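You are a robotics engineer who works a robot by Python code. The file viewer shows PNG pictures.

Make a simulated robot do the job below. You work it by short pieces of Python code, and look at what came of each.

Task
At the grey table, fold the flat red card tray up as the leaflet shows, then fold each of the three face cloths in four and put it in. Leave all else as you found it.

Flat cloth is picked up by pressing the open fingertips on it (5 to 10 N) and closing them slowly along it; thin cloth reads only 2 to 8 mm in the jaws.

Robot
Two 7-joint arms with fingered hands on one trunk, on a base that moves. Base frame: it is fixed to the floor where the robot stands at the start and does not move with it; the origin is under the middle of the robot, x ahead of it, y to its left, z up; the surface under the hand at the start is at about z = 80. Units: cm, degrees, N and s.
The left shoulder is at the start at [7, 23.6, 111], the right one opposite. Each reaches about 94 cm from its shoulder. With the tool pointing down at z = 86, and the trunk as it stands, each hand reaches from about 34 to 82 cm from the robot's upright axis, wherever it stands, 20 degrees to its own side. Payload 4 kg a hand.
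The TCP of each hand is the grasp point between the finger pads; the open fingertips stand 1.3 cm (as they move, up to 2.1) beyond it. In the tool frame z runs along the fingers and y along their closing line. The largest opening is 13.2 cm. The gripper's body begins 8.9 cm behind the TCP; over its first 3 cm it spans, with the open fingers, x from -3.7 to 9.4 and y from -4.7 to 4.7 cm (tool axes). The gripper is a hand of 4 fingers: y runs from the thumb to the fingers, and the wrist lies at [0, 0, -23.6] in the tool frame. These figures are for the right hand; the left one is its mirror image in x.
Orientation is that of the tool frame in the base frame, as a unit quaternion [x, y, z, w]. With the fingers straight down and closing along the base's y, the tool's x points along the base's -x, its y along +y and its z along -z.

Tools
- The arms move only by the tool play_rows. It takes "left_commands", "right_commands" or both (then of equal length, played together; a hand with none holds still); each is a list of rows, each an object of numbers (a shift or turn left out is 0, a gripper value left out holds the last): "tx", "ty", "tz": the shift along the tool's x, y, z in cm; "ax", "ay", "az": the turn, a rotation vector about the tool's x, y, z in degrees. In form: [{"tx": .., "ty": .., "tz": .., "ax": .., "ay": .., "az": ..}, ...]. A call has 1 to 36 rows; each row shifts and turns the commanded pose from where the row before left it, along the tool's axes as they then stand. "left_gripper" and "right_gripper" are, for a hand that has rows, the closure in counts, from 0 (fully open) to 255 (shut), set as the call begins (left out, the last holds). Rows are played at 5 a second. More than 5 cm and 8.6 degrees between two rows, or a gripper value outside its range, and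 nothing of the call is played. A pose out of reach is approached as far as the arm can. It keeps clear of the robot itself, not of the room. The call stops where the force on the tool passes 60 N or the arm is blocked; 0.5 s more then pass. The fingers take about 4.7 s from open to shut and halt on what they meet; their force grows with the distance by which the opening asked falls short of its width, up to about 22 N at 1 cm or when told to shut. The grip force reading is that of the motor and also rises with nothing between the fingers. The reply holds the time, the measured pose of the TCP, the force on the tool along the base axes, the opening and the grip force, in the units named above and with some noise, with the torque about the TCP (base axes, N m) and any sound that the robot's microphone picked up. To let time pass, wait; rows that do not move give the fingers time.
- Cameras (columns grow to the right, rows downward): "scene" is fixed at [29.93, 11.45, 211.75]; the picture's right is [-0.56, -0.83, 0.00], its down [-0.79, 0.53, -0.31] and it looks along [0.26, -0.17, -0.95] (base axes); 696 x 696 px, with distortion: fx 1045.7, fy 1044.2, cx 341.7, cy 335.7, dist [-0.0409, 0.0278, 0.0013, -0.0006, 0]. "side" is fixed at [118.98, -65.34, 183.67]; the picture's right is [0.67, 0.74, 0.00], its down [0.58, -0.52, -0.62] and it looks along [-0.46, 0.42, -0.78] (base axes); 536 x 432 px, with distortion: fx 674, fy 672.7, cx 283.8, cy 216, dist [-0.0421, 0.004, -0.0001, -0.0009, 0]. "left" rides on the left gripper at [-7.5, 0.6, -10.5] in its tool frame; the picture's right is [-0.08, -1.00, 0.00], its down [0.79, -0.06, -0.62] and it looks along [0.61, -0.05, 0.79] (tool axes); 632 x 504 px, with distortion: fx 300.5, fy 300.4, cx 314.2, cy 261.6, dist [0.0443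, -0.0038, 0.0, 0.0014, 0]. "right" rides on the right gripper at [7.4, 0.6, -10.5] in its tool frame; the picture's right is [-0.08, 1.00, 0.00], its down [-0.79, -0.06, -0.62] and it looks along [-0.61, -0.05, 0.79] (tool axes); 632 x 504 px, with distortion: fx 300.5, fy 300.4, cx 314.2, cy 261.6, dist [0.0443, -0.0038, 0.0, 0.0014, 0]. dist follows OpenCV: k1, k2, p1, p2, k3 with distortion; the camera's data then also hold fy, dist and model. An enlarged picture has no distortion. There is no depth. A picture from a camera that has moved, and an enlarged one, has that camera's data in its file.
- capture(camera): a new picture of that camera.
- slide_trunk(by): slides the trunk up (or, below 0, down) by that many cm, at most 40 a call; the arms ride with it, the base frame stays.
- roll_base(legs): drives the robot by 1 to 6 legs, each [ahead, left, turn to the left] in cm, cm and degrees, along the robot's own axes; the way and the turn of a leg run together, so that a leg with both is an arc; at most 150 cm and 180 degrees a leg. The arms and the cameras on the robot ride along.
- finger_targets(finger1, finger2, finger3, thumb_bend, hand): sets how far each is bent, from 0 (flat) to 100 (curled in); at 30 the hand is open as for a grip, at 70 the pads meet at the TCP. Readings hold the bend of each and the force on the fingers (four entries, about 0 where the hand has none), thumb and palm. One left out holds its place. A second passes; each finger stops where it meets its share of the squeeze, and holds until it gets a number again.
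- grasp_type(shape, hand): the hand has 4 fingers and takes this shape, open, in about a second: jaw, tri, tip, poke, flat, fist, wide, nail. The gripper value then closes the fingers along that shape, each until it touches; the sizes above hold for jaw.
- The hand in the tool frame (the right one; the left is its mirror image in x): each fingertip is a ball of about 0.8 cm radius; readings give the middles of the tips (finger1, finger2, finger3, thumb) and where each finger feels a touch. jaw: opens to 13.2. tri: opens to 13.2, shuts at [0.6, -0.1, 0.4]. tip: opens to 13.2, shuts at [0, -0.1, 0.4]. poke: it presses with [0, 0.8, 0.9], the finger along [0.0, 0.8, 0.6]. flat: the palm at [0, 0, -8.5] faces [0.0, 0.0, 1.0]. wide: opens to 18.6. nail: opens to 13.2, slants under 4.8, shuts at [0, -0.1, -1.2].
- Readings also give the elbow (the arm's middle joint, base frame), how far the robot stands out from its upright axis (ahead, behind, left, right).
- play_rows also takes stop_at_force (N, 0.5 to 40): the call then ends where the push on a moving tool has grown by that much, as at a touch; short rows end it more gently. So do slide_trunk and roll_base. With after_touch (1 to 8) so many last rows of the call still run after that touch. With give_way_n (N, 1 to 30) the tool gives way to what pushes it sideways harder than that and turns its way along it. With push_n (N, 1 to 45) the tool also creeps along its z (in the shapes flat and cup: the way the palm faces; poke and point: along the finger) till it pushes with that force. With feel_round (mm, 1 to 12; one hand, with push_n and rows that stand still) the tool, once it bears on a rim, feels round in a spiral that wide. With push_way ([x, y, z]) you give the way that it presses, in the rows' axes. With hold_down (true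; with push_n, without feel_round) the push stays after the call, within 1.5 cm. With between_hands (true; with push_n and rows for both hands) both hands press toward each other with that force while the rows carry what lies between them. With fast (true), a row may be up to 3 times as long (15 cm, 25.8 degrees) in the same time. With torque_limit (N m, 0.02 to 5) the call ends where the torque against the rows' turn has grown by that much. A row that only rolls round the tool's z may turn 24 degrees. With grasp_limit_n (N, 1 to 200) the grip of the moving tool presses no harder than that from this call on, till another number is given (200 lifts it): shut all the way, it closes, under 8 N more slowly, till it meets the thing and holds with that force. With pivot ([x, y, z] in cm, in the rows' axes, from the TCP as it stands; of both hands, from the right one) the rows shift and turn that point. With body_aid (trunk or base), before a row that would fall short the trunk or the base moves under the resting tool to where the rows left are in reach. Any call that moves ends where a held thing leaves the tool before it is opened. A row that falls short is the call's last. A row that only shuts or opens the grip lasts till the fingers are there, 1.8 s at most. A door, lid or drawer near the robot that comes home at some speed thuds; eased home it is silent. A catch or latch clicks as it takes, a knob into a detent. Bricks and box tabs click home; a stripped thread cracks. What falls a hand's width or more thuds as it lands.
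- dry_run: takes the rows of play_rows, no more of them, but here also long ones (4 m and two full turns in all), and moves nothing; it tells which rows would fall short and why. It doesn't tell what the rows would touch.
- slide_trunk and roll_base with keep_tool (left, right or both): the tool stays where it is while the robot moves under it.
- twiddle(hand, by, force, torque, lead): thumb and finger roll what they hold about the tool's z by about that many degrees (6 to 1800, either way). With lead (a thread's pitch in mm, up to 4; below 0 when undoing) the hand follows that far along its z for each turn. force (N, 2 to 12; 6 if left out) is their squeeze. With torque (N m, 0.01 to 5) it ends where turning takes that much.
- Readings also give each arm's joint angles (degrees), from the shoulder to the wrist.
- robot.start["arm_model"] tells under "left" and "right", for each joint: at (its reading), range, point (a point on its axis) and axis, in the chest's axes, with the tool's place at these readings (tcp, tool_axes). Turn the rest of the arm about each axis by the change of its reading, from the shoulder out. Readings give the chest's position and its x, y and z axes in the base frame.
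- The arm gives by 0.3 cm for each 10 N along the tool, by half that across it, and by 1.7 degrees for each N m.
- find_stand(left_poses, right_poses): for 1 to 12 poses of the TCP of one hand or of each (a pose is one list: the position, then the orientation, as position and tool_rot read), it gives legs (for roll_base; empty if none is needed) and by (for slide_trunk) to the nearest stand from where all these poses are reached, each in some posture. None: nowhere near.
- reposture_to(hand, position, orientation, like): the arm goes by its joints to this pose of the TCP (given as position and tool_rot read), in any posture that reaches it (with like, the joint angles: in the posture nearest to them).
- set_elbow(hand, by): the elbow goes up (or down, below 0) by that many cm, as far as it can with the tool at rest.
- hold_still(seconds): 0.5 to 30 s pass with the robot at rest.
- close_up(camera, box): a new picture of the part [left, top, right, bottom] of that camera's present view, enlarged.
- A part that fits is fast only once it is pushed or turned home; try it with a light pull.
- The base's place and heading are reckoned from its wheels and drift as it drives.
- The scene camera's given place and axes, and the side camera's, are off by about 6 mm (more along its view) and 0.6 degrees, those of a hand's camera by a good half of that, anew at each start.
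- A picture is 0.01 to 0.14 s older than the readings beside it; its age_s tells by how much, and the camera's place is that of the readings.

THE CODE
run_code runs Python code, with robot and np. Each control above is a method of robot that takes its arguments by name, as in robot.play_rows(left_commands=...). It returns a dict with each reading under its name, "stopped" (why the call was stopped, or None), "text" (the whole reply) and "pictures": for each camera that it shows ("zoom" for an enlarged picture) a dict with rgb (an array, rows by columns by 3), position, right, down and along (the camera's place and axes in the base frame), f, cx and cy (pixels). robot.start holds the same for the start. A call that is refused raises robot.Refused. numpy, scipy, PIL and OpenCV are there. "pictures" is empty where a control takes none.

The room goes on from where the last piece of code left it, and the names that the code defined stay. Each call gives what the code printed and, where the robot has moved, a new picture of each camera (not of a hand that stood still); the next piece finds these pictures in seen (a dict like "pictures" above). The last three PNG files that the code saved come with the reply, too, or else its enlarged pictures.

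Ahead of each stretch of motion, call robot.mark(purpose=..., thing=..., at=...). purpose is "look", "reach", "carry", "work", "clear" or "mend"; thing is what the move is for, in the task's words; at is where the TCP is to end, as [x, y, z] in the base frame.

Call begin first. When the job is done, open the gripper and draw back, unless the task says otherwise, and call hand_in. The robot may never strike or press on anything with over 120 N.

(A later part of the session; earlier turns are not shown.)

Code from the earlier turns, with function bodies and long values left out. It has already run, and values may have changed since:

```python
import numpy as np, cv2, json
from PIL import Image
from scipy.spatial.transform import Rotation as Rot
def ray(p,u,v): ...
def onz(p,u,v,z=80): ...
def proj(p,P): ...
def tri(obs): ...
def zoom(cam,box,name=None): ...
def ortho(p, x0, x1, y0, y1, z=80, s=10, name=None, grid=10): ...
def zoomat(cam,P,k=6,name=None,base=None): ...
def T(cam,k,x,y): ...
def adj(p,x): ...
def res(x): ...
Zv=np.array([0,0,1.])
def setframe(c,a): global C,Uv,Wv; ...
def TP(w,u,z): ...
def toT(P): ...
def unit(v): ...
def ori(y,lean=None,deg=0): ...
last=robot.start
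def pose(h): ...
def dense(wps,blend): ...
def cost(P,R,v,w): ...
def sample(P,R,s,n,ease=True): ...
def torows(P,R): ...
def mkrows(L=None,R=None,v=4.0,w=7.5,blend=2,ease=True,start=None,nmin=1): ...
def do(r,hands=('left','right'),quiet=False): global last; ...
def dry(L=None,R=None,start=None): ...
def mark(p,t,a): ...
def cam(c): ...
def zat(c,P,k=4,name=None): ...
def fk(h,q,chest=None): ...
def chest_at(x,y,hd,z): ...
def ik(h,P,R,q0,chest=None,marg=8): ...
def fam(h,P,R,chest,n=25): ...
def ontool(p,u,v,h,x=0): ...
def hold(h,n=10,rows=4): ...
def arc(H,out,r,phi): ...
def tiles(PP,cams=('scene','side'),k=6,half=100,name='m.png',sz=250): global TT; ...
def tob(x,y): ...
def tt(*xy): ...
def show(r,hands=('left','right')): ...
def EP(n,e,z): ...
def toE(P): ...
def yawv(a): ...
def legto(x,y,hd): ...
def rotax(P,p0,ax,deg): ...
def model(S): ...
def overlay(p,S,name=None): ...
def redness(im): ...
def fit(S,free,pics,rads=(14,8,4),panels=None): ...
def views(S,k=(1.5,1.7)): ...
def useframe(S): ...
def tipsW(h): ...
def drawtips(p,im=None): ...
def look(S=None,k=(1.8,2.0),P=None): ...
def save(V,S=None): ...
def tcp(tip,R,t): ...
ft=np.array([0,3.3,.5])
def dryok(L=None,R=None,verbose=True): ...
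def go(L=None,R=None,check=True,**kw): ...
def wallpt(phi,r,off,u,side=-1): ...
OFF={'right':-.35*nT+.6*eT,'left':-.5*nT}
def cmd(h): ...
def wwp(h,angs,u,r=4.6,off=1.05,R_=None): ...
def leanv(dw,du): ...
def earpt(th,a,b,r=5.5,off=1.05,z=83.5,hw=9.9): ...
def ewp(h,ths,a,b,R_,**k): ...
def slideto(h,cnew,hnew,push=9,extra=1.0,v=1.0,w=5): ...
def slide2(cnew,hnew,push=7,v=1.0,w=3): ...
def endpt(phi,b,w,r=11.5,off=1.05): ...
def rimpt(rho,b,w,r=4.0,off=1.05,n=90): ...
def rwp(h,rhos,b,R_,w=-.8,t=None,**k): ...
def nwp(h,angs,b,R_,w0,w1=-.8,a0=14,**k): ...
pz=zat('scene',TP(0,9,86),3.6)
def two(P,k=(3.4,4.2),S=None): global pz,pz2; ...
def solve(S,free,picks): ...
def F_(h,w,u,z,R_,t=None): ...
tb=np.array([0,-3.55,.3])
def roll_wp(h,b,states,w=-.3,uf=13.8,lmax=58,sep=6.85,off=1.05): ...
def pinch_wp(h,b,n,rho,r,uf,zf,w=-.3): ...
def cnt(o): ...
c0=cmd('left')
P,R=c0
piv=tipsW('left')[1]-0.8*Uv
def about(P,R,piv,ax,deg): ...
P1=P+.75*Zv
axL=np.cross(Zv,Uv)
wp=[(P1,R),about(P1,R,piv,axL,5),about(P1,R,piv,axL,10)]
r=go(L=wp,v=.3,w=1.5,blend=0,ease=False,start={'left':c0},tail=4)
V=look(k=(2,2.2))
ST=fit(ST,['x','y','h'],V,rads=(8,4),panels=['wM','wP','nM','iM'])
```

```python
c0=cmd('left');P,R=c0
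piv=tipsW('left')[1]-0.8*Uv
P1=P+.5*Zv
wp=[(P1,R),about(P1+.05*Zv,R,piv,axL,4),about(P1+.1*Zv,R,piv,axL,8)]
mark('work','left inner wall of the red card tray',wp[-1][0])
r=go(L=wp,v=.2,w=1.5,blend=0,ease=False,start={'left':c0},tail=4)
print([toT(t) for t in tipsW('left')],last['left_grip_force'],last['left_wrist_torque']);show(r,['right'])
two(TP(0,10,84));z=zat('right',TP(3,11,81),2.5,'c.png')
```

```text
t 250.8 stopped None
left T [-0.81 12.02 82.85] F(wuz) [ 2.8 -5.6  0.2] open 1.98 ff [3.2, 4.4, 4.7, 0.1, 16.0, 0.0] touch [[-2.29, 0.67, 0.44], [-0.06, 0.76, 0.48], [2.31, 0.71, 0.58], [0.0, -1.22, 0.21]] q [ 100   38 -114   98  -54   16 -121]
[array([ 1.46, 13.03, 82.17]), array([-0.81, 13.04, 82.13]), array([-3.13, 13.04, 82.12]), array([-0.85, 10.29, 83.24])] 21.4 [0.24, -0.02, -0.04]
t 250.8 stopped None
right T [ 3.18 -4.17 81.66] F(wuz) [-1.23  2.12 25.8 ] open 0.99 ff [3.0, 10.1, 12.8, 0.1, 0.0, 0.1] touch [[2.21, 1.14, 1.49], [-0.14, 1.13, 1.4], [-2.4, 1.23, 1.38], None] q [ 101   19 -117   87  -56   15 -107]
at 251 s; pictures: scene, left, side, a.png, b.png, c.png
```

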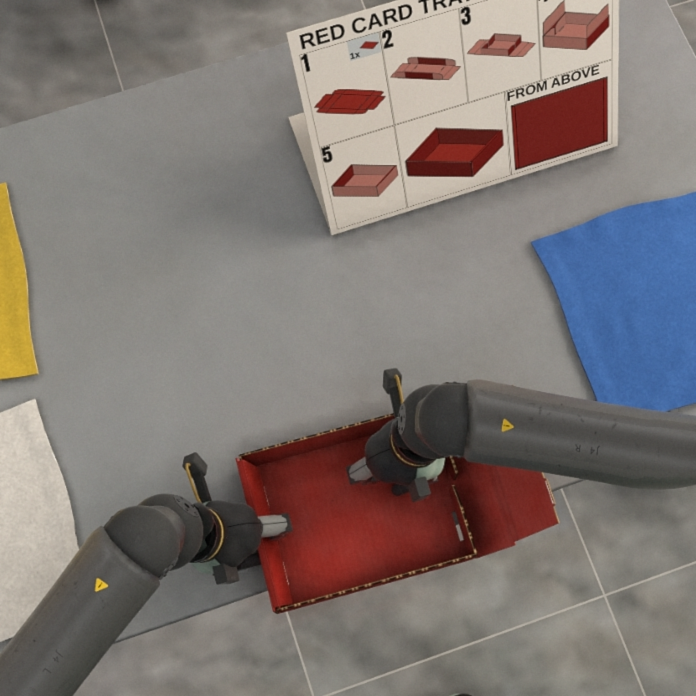

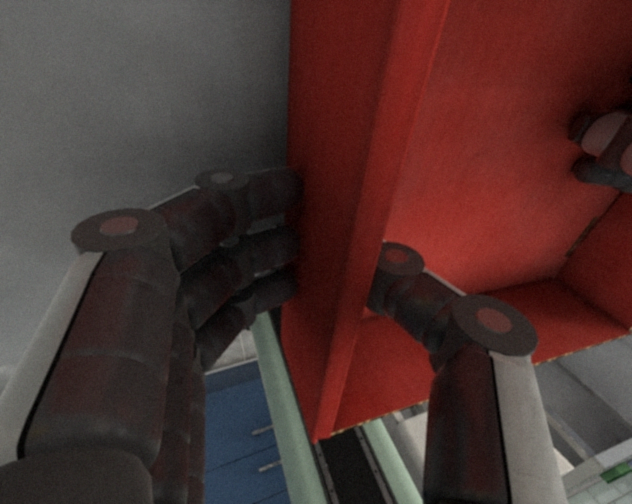

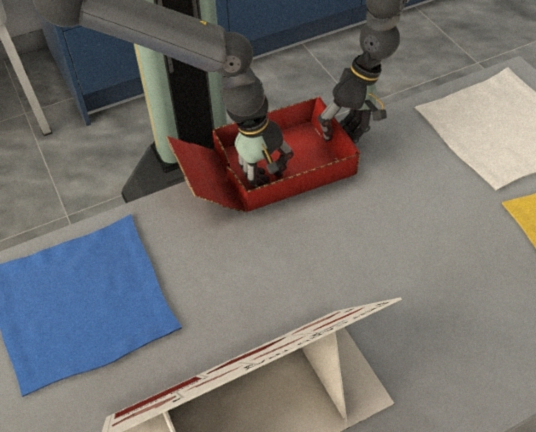

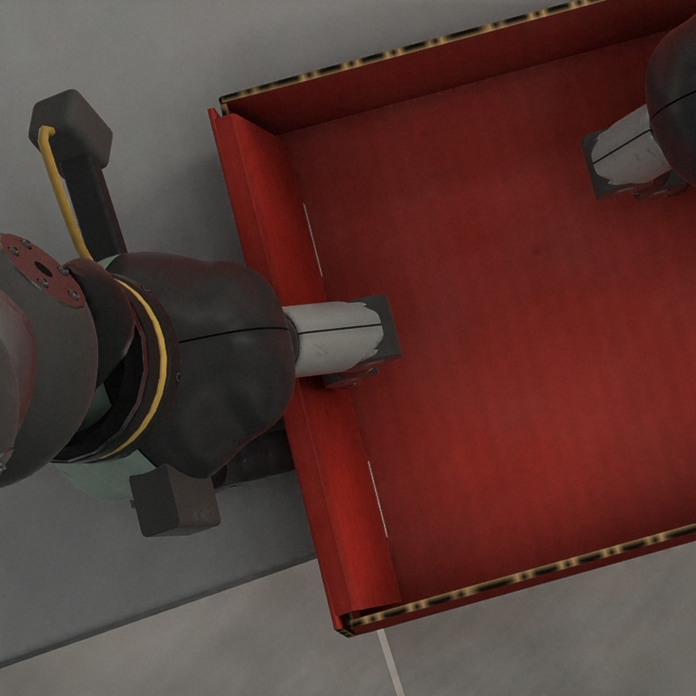

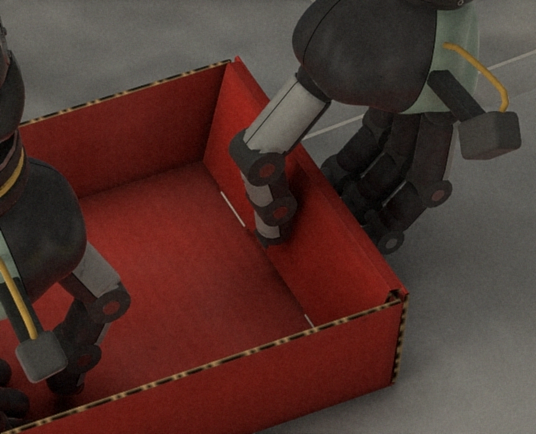

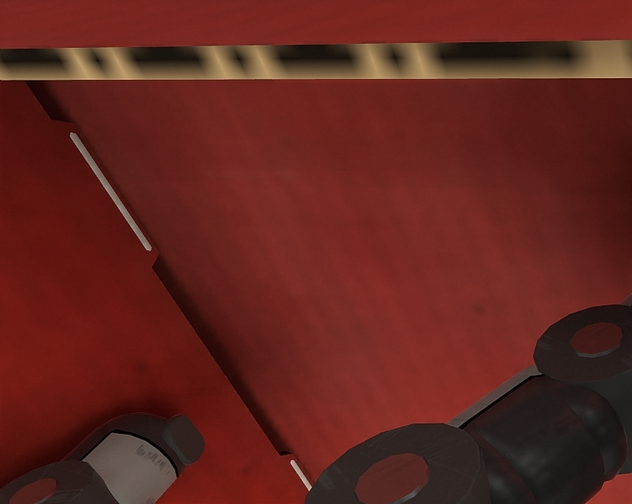

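```python
c0=cmd('left');P,R=c0
wp=[(P+.7*Uv+.12*Zv,R)]
mark('work','left inner wall of the red card tray',wp[-1][0])
r=go(L=wp,v=.15,blend=0,ease=False,start={'left':c0},tail=3)
print([toT(t) for t in tipsW('left')],last['left_grip_force'],last['left_wrist_torque']);show(r,['right'])
two(TP(0,10,84));z=zat('right',TP(3,11,81),2.5,'c.png')
```

```text
t 252.9 stopped None
left T [-0.98 12.8  82.83] F(wuz) [ 0.5 -3.1 -0.5] open 1.58 ff [3.9, 5.0, 4.6, 0.0, 16.2, 0.1] touch [[-2.3, 0.52, 0.5], [-0.1, 0.5, 0.51], [2.28, 0.51, 0.52], [0.0, -0.81, -0.06]] q [ 100   39 -114   98  -54   16 -121]
[array([ 1.27, 13.71, 82.17]), array([-1.  , 13.63, 82.23]), array([-3.35, 13.75, 82.19]), array([-0.97, 11.43, 83.09])] 22.3 [0.21, -0.03, -0.03]
t 252.9 stopped None
right T [ 3.21 -4.16 81.67] F(wuz) [-0.03  2.31 23.3 ] open 1.02 ff [1.5, 6.5, 15.6, 0.0, 0.1, 0.0] touch [[2.2, 1.2, 1.48], [-0.14, 1.21, 1.38], [-2.44, 1.21, 1.44], None] q [ 101   19 -117   87  -56   15 -107]
at 253 s; pictures: scene, left, side, a.png, b.png, c.png
```

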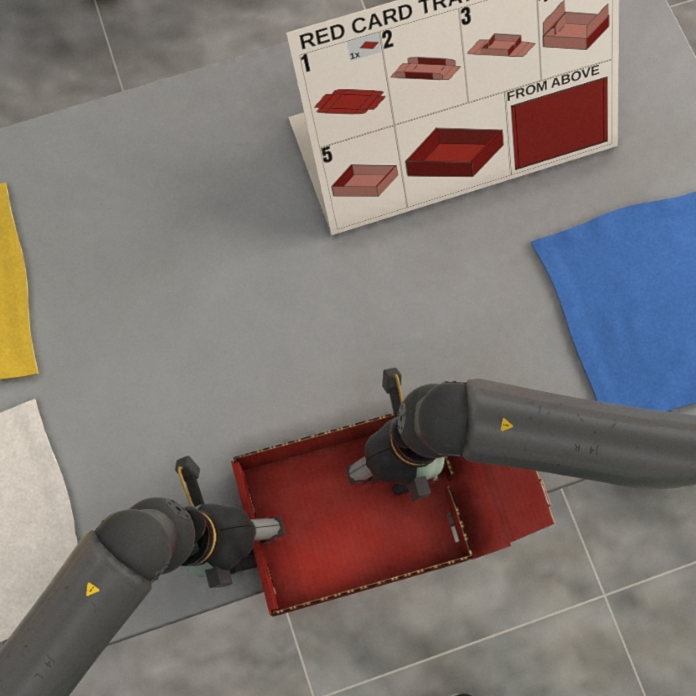

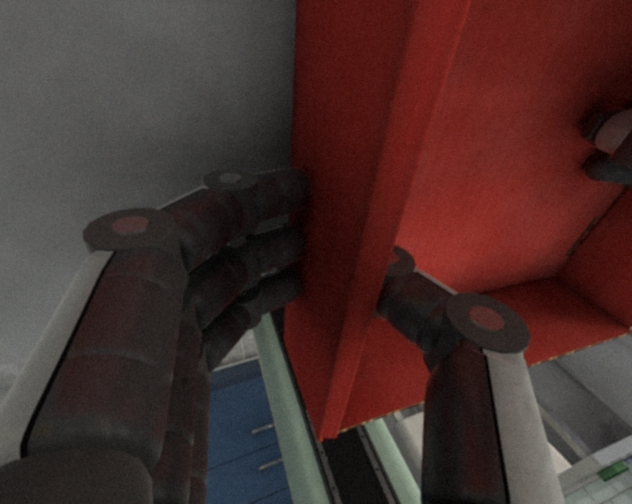

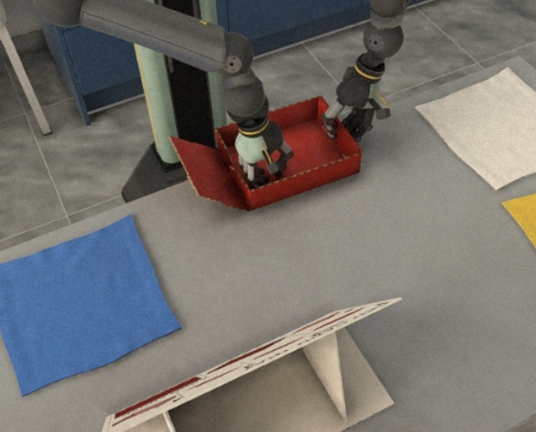

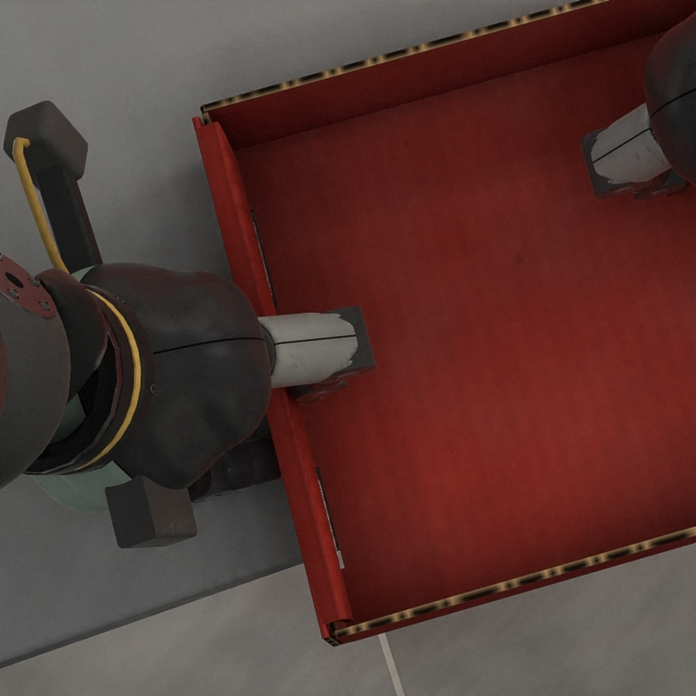

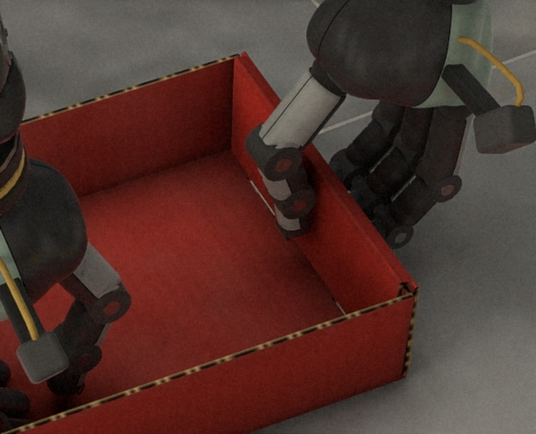

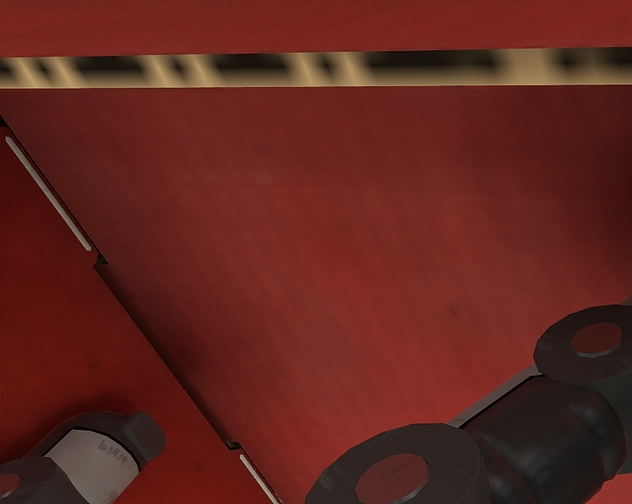

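```python
c0=cmd('left');P,R=c0
piv=tipsW('left')[1]-0.8*Uv
wp=[about(P-.25*Zv,R,piv,axL,-6),about(P-.5*Zv,R,piv,axL,-14)]
mark('work','left inner wall of the red card tray',wp[-1][0])
r=go(L=wp,v=.25,w=2,blend=0,ease=False,start={'left':c0},tail=2)
print([toT(t) for t in tipsW('left')],last['left_grip_force'],last['left_wrist_torque']);print([k for k in r if k not in robot.start])
two(TP(0,10,84));z=zat('right',TP(2,12.5,81),2.5,'c.png')
```

```text
t 254.9 stopped None
left T [-0.94 12.74 82.74] F(wuz) [-1.34 -2.65  5.2 ] open 1.5 ff [4.7, 5.1, 4.6, 0.1, 17.0, 0.0] touch [[-2.31, 0.41, 0.35], [0.0, 0.39, 0.33], [2.27, 0.44, 0.36], [-0.04, -0.56, 0.09]] q [ 103   29 -116   97  -63   12 -115]
[array([ 1.31, 13.77, 82.31]), array([-0.95, 13.68, 82.35]), array([-3.33, 13.75, 82.28]), array([-0.95, 11.56, 82.73])] 21.8 [0.07, 0.01, -0.01]
['left_mean force', 'left_touch', 'right_mean force', 'right_still pressing with', 'right_touch', "left joints allow a turn about the tool's z of"]
at 255 s; pictures: scene, left, side, a.png, b.png, c.png
```

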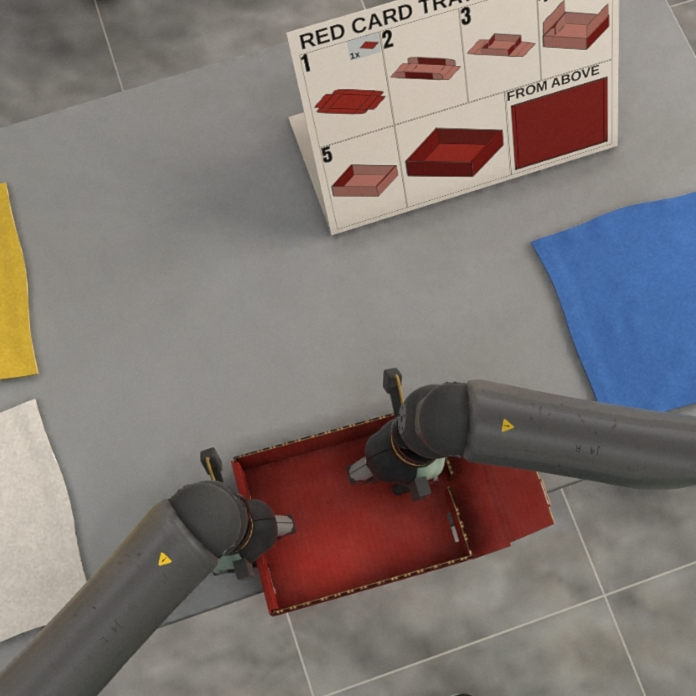

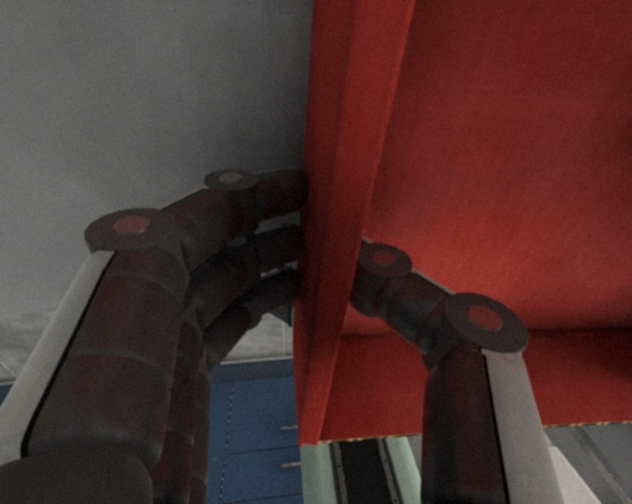

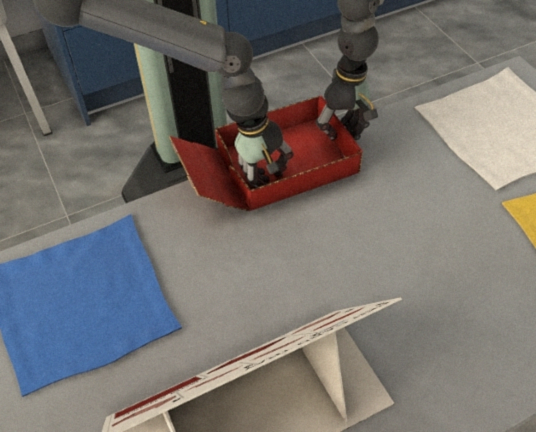

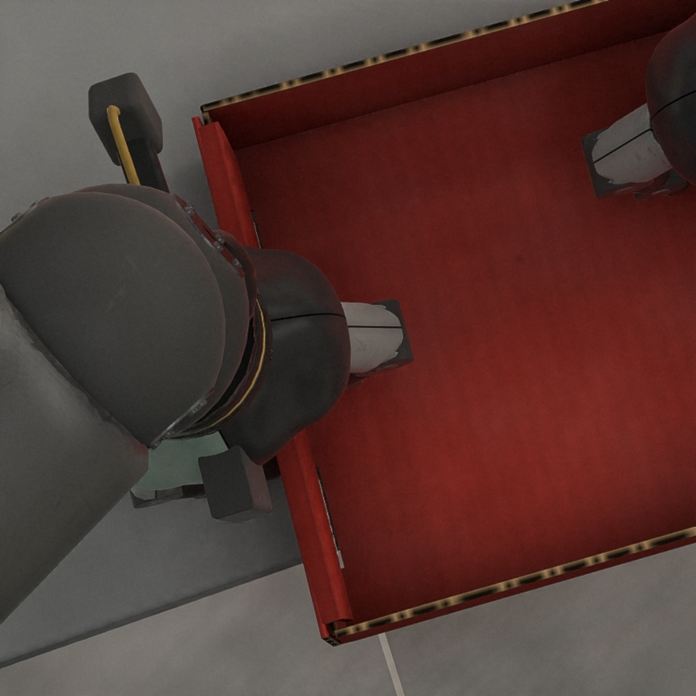

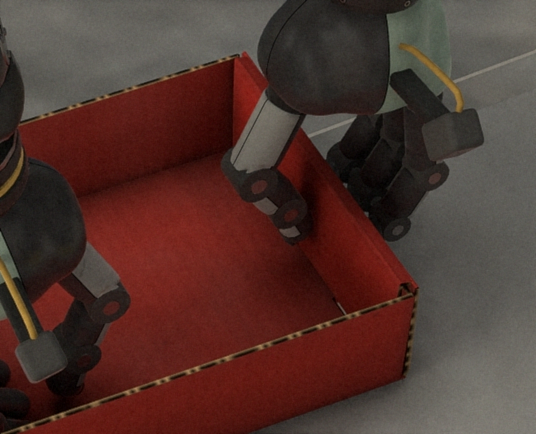

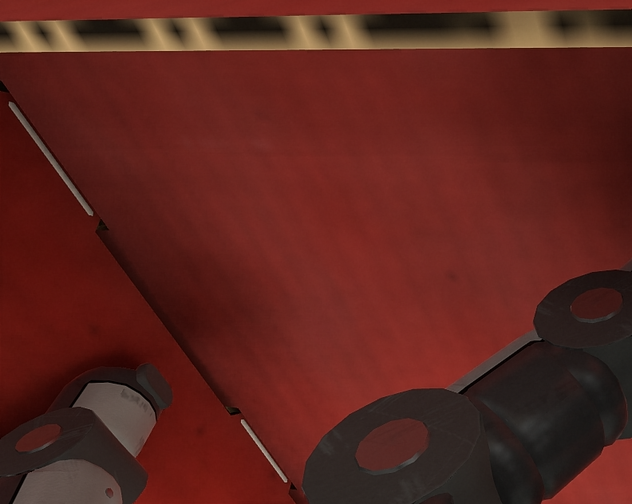

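```python
two(TP(0,8,82),k=(4.5,5))
p3=zat('right',TP(0,12.5,82),2.0,'c.png')
```

```text
at 255 s; pictures: a.png, b.png, c.png
```

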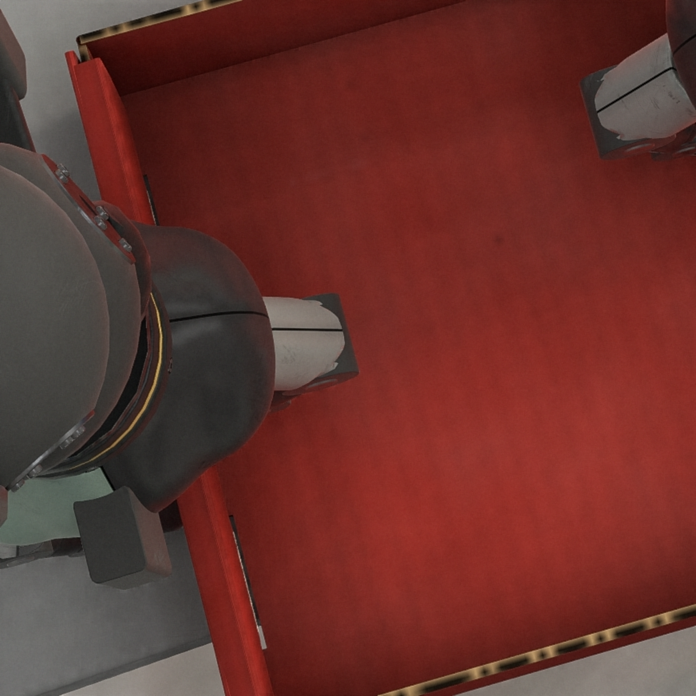

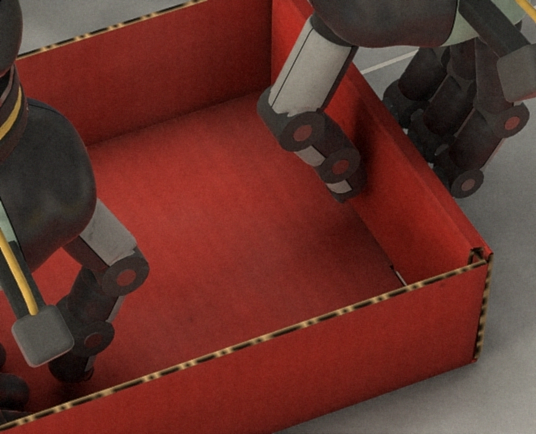

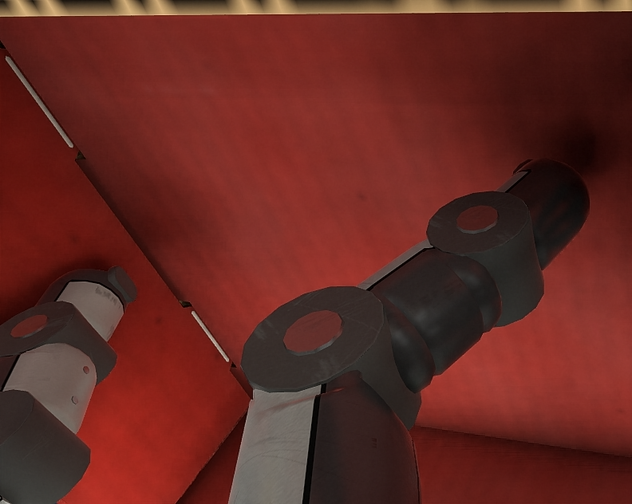

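```python
p1=zat('right',TP(5,11.6,80.2),6,'a.png')
p2=zat('scene',TP(-5,11.6,80.2),14,'b.png')
p3=zat('scene',[77,-41,90],2.2,'c.png')
```

```text
at 255 s; pictures: a.png, b.png, c.png
```

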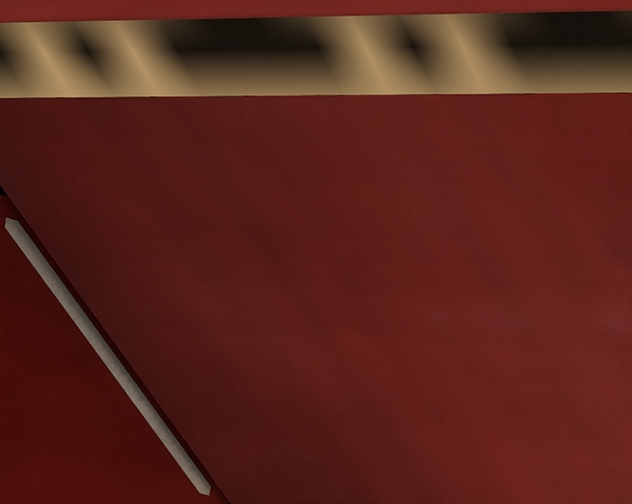

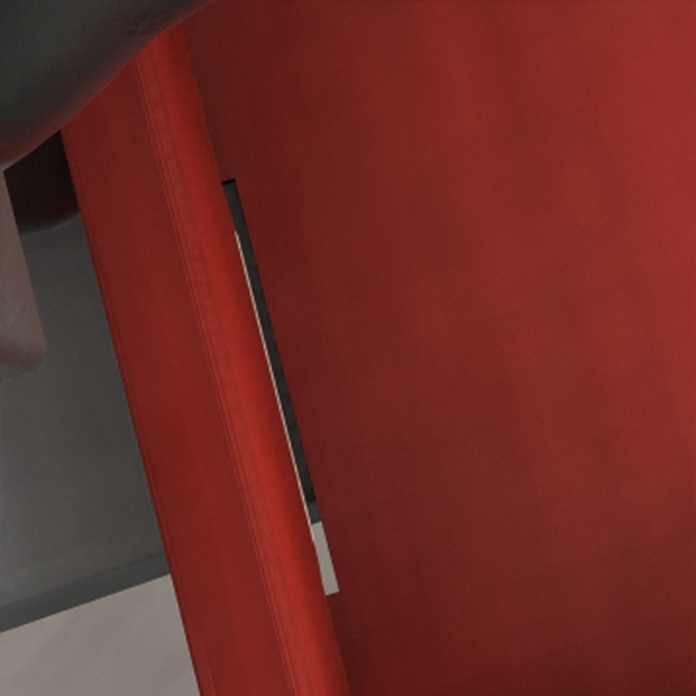

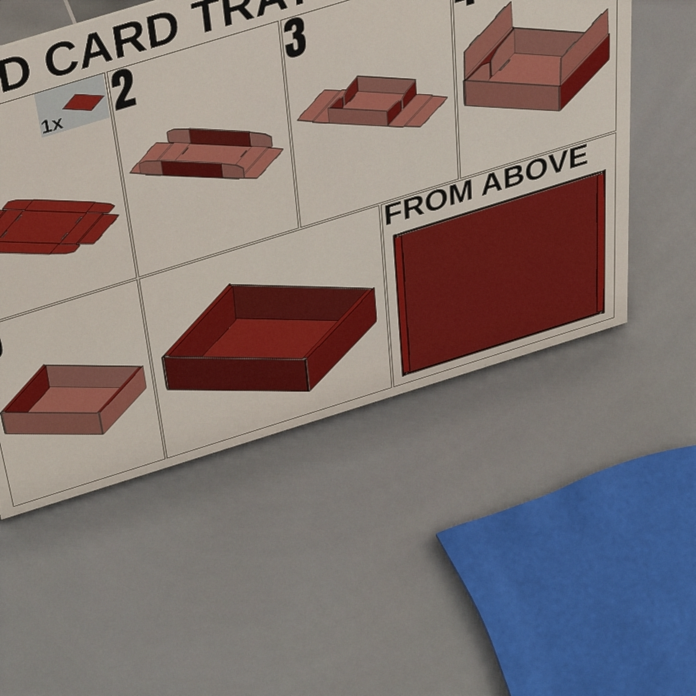

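```python
M=model(ST);print({k:np.round([toT(p) for p in v],2).tolist() for k,v in M.items() if k in('iM','iP','rP')})
tabM=M['iM'][np.argsort([toT(p)[1] for p in M['iM']])[:2]].mean(0)
p1=zat('scene',tabM,5,'a.png')
p2=zat('side',tabM,5,'b.png')
p3=zat('right',TP(-5,11.6,80.2),6,'c.png')
```

```text
{'rP': [[8.8, 12.4, 86.35], [8.8, 11.68, 86.45], [-8.8, 11.68, 86.45], [-8.8, 12.4, 86.35]], 'iP': [[8.8, 11.68, 86.45], [8.63, 10.0, 80.61], [-8.63, 10.0, 80.61], [-8.8, 11.68, 86.45]], 'iM': [[8.8, -17.67, 84.74], [8.63, -21.84, 89.16], [-8.63, -21.84, 89.16], [-8.8, -17.67, 84.74]]}
at 255 s; pictures: a.png, b.png, c.png
```

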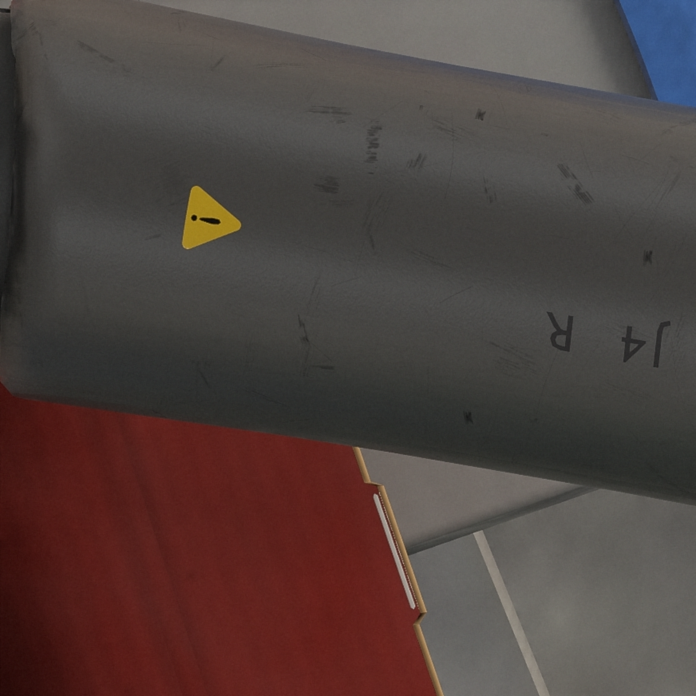

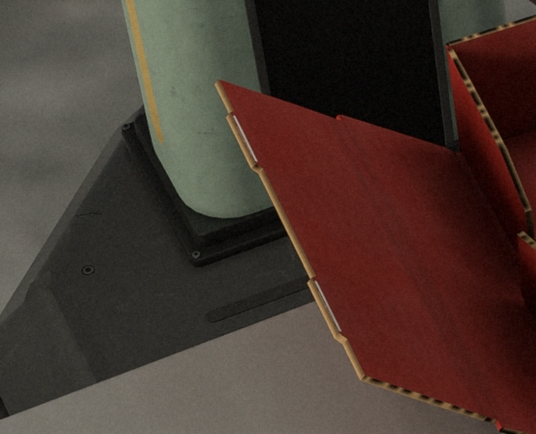

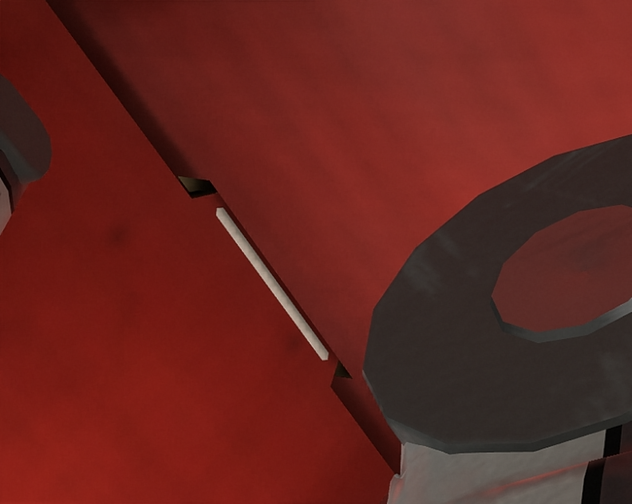

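```python
P,R=cmd('left')
mark('work','left inner wall of the card tray: press the tabs into the slots',P-1.5*Zv)
r=go(L=[(P-1.5*Zv,R)],v=0.2,start={'left':(P,R)},ease=False,tail=2,stop_at_force=36)
print([l for l in r['text'].split('\n') if 'sound' in l or 'click' in l])
p3=zat('right',TP(0,12.5,81),2.5,'c.png')
```

```text
t 257.4 stopped None
left T [-0.9  12.76 82.46] F(wuz) [-7.33  2.11 32.  ] open 1.62 ff [8.5, 8.5, 7.5, 0.1, 22.5, 0.0] touch [[-2.29, 0.37, 0.37], [-0.04, 0.35, 0.33], [2.3, 0.39, 0.41], [-0.01, -0.57, -0.04]] q [ 103   29 -116   96  -62   12 -116]
  | heard: click, click
['heard: click, click']
at 257 s; pictures: scene, left, side, c.png
```

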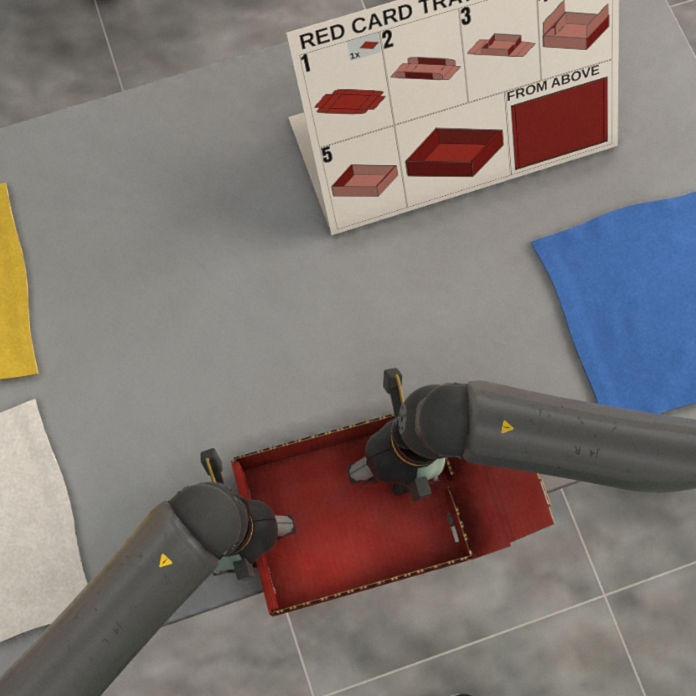

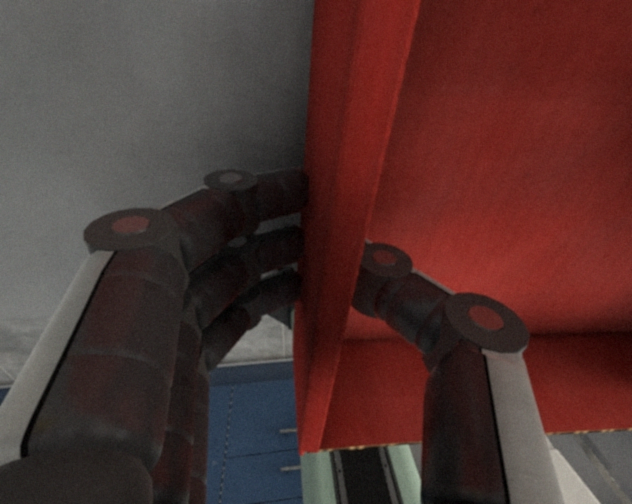

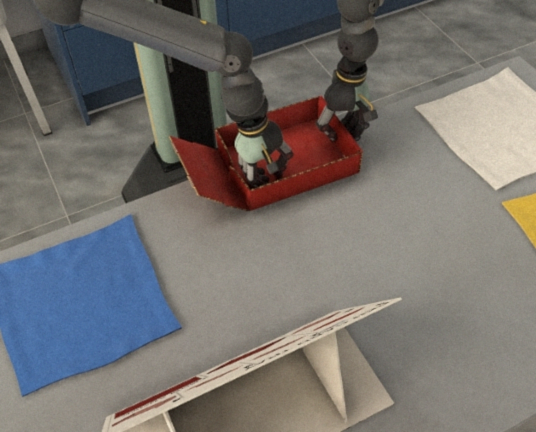

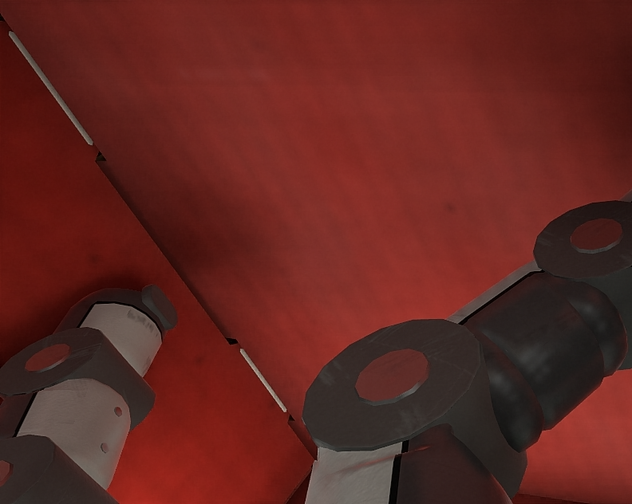

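```python
p3=zat('right',TP(-5,11.6,80.2),6,'c.png')
ST.update(rP=90,iP=90)
V=look(k=(2.6,3.0))
ST=fit(ST,['x','y','h'],V,(14,8,4),panels=['wM','wP','nM','iM'])
ST=fit(ST,['x','y','h','nM','rM'],V,(6,3),panels=['wM','wP','nM','iM'])
overlay(V[0],ST,'a.png');overlay(V[1],ST,'b.png');print(ST)
```

```text
fit {'x': 46.07, 'y': 0.91, 'h': -17.84} n [44, 25] med 0.39
fit {'x': 46.11, 'y': 1.03, 'h': -17.85, 'nM': 40.05, 'rM': 7.61} n [43, 25] med 0.43
{'x': np.float64(46.11190336786321), 'y': np.float64(1.0308231495913793), 'h': np.float64(-17.850400460029864), 'wP': 90, 'wM': 90, 'ePP': 90, 'ePM': 86, 'eMP': 90, 'eMM': 91, 'nP': 90, 'nM': np.float64(40.05106090462608), 'rP': 90, 'rM': np.float64(7.6079004201538325), 'iP': 90, 'iM': 0}
at 257 s; pictures: c.png, a.png, b.png
```

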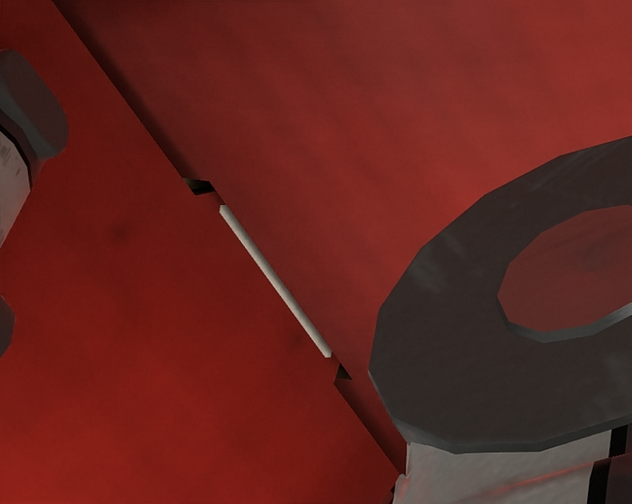

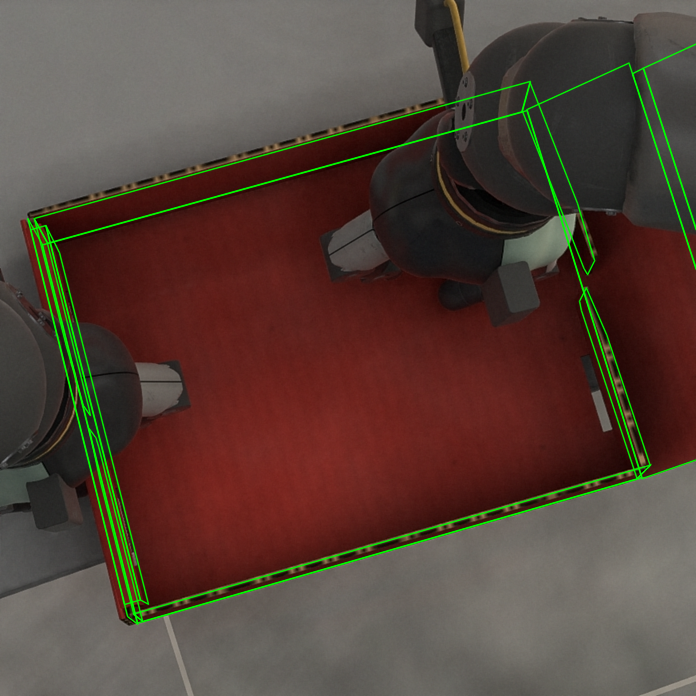

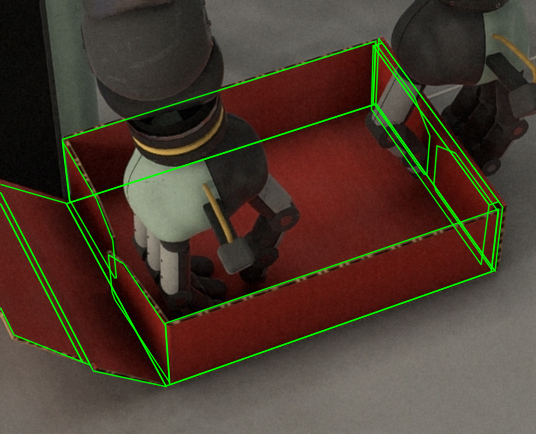

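```python
useframe(ST)
p1=zat('side',TP(8.8,12,86),14,'a.png')
p2=zat('left',TP(-8.8,12,86.4),6,'b.png')
p3=zat('right',TP(5,11.6,80.2),6,'c.png')
print(last['left_wrist_torque'],last['left_force'])
```

```text
[0.03, -0.03, 0.01] [-6.3, 4.3, 32.0]
at 257 s; pictures: a.png, b.png, c.png
```

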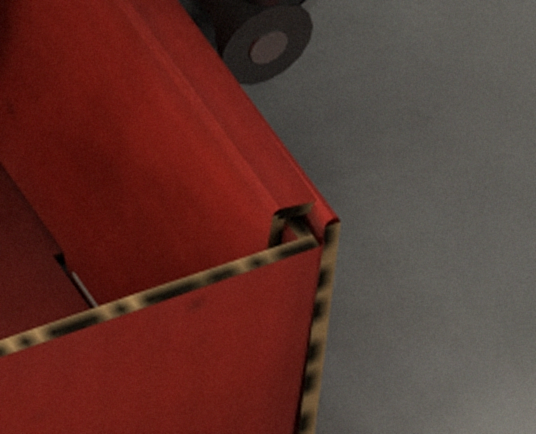

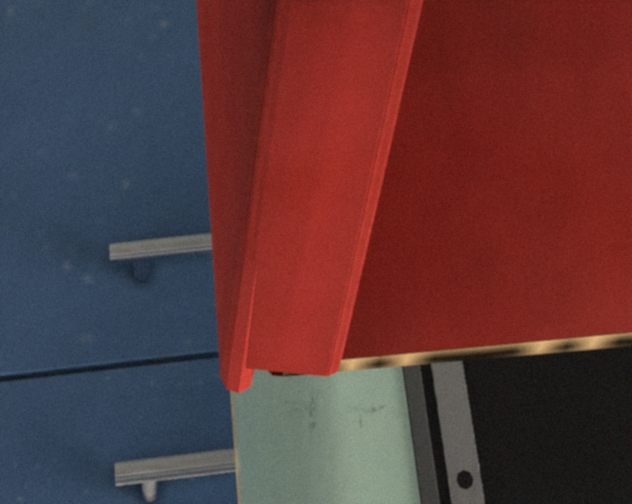

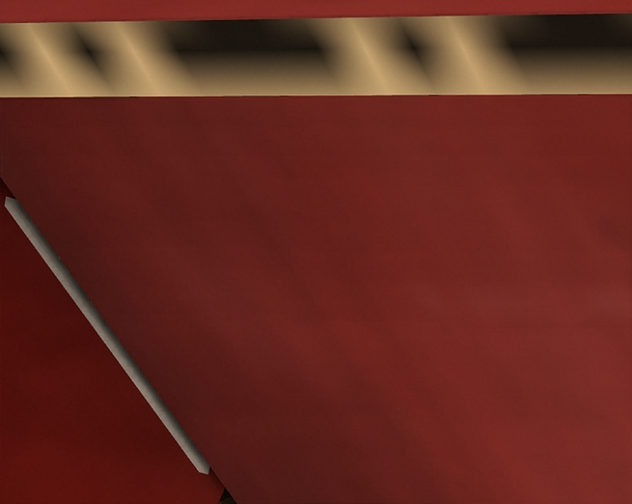

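```python
tt_=np.array([0,-7.58,.4])
cl,cr=cmd('left'),cmd('right');PL,RL=pose('left');PR,RR=pose('right')
R12=RR;R35=ori(-Uv,-Uv,35);R45=ori(-Uv,-Uv,45);LH=ori(Uv,-Uv,3.5)
Rw=[F_('right',3,-5.5,93.5,R12,tb),F_('right',0,-20,96,R35,tb),F_('right',-.3,-24.7,92.5,R45,tb),F_('right',-.3,-24.2,87.4,R45,tb)]
Lw=[F_('left',1.5,4.9,82.0,LH,tt_)]
raise_=roll_wp('right',-1,[(52,12,5.4),(65,16,5.4),(76,22,5.4),(83,32,5.4),(85,45,5.2),(85,60,4.8),(84,75,4.3),(84,90,3.9)],uf=14.5)
print(dryok(R=Rw+raise_),dryok(L=Lw),toT(Lw[0][0]))
for p,r in raise_: print(toT(p+r.apply(tb)-OFF['right']),toT(p+r.apply(ft)-OFF['right']))
mark('clear','left end wall of the red card tray',PL+.3*Zv)
go(L=[(PL+.3*Zv,RL)],R=[(PR+1.2*Zv,RR)],v=.7,ease=False,start={'left':cl,'right':cr},quiet=True)
mark('reach','right end flap of the red card tray',Rw[-1][0])
go(L=Lw,R=Rw,v=2.6,w=5,blend=2.5,left_gripper=0,right_gripper=158)
print([toT(t) for t in tipsW('left')],[toT(t) for t in tipsW('right')])
two(TP(0,-3,83),k=(2.4,2.8))
```

```text
True True [ 1.08 12.29 83.01]
[ -0.3  -20.02  90.01] [ -0.3  -23.48  84.1 ]
[ -0.3  -17.19  91.62] [ -0.3  -20.65  85.71]
[ -0.3  -14.27  92.38] [ -0.3  -17.73  86.47]
[ -0.3  -11.73  92.36] [ -0.3  -15.19  86.45]
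[ -0.3  -10.2   91.68] [ -0.3  -14.5   86.35]
[-0.3  -9.32 90.6 ] [ -0.3  -14.5   86.12]
[-0.3  -9.05 89.46] [ -0.3  -14.5   85.31]
[-0.3  -8.84 88.33] [ -0.3  -14.5   84.48]
t 263.7 stopped None
left T [ 0.98 12.41 82.69] F(wuz) [-0.25  0.13  0.2 ] open 13.17 ff [0.2, 0.1, 0.1, 0.1, 0.0, 0.0] touch None q [ 104   20 -119   90  -69   12 -114]
right T [ -0.83 -26.45  85.09] F(wuz) [ 1.49  0.27 -0.1 ] open 4.91 ff [0.1, 0.1, 0.0, 0.0, 0.0, 0.1] touch None q [  98   67 -116   97  -42   37 -138]
[array([ 3.26, 19.71, 82.65]), array([ 1.02, 19.81, 82.63]), array([-1.26, 19.9 , 82.63]), array([ 0.95,  4.85, 81.9 ])] [array([  1.46, -28.49,  82.44]), array([ -0.79, -28.43,  82.33]), array([ -3.18, -28.35,  82.37]), array([ -0.77, -23.74,  87.24])]
at 264 s; pictures: scene, right, left, side, a.png, b.png
```

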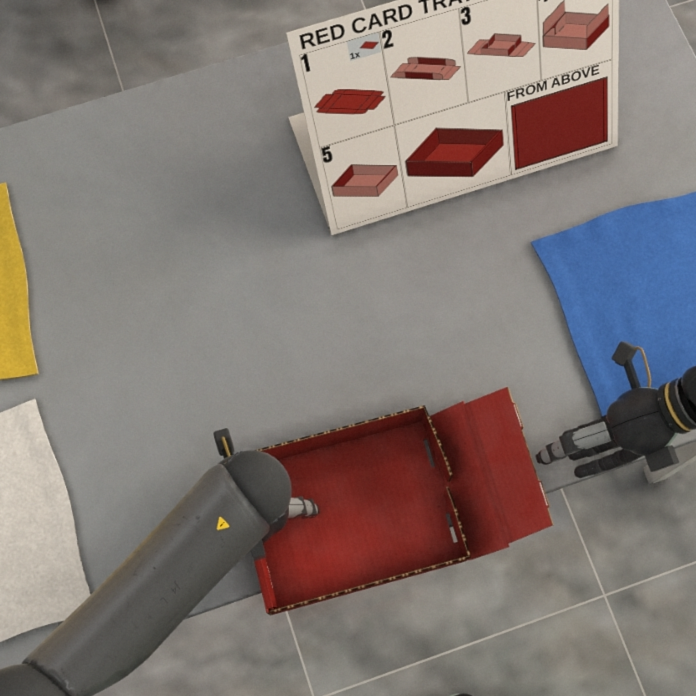

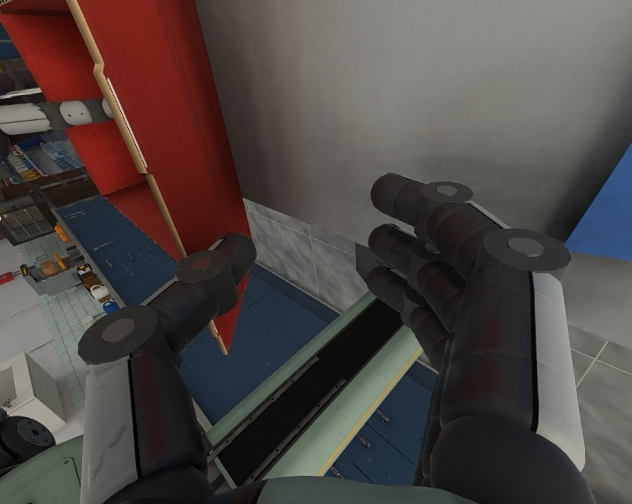

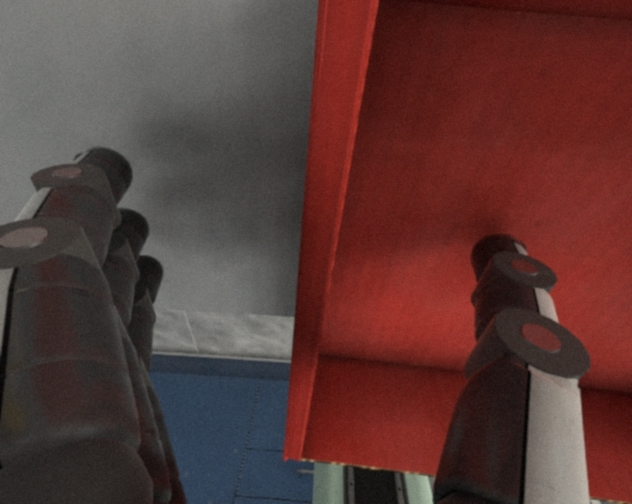

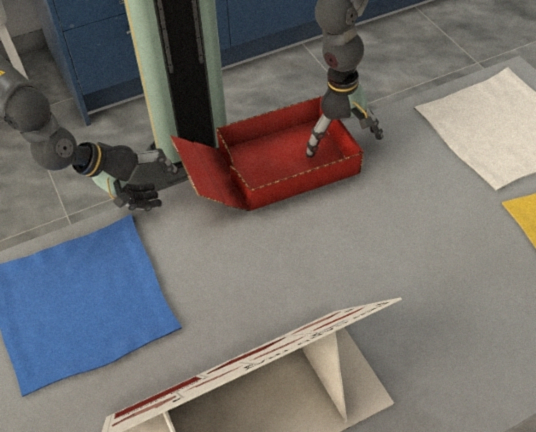

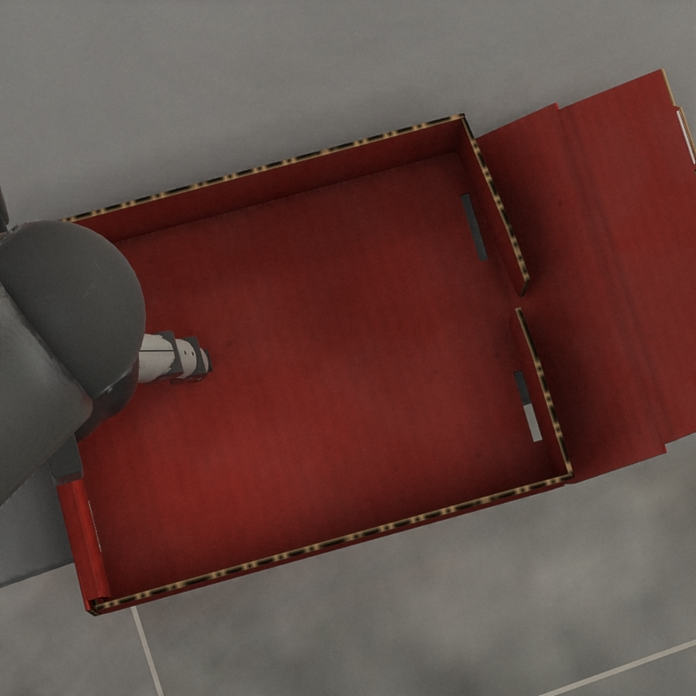

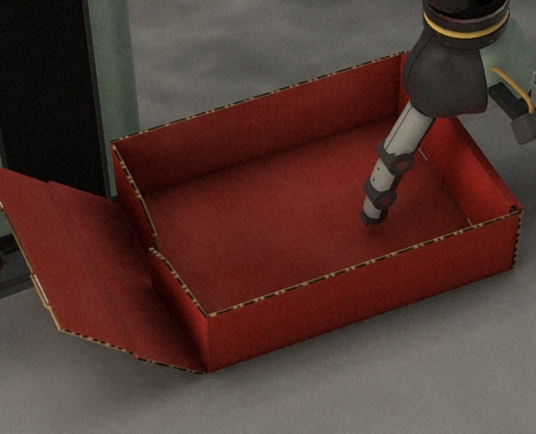

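```python
V=look(k=(2.0,2.4),P=TP(0,-4,82))
ST=fit(ST,['x','y','h','nM','rM'],V,(8,4,3),panels=['wM','wP','nM','iM','nP']);useframe(ST)
pa=zat('scene',TP(0,-15,84),4.2);pb=zat('side',TP(0,-18,85),4.5)
def circ(p,im,pts,r=.8,col=(0,255,255)):
    for q in pts:
        c=proj(p,q)[0];rr=r*p['f']/((q-p['position'])@p['along']);cv2.circle(im,(int(c[0]*16),int(c[1]*16)),int(rr*16),col,1,cv2.LINE_AA,4)
    return im
tp=tipsW('right')-OFF['right']
Image.fromarray(circ(pa,overlay(pa,ST),tp)).save('a.png');Image.fromarray(circ(pb,overlay(pb,ST),tp)).save('b.png')
pc=zat('scene',tp[3],9);Image.fromarray(circ(pc,pc['rgb'].copy(),tp)).save('c.png')
```

```text
fit {'x': 46.38, 'y': 1.45, 'h': -18.4, 'nM': 41.12, 'rM': 1.79} n [103, 50] med 0.23
at 264 s; pictures: a.png, b.png, c.png
```

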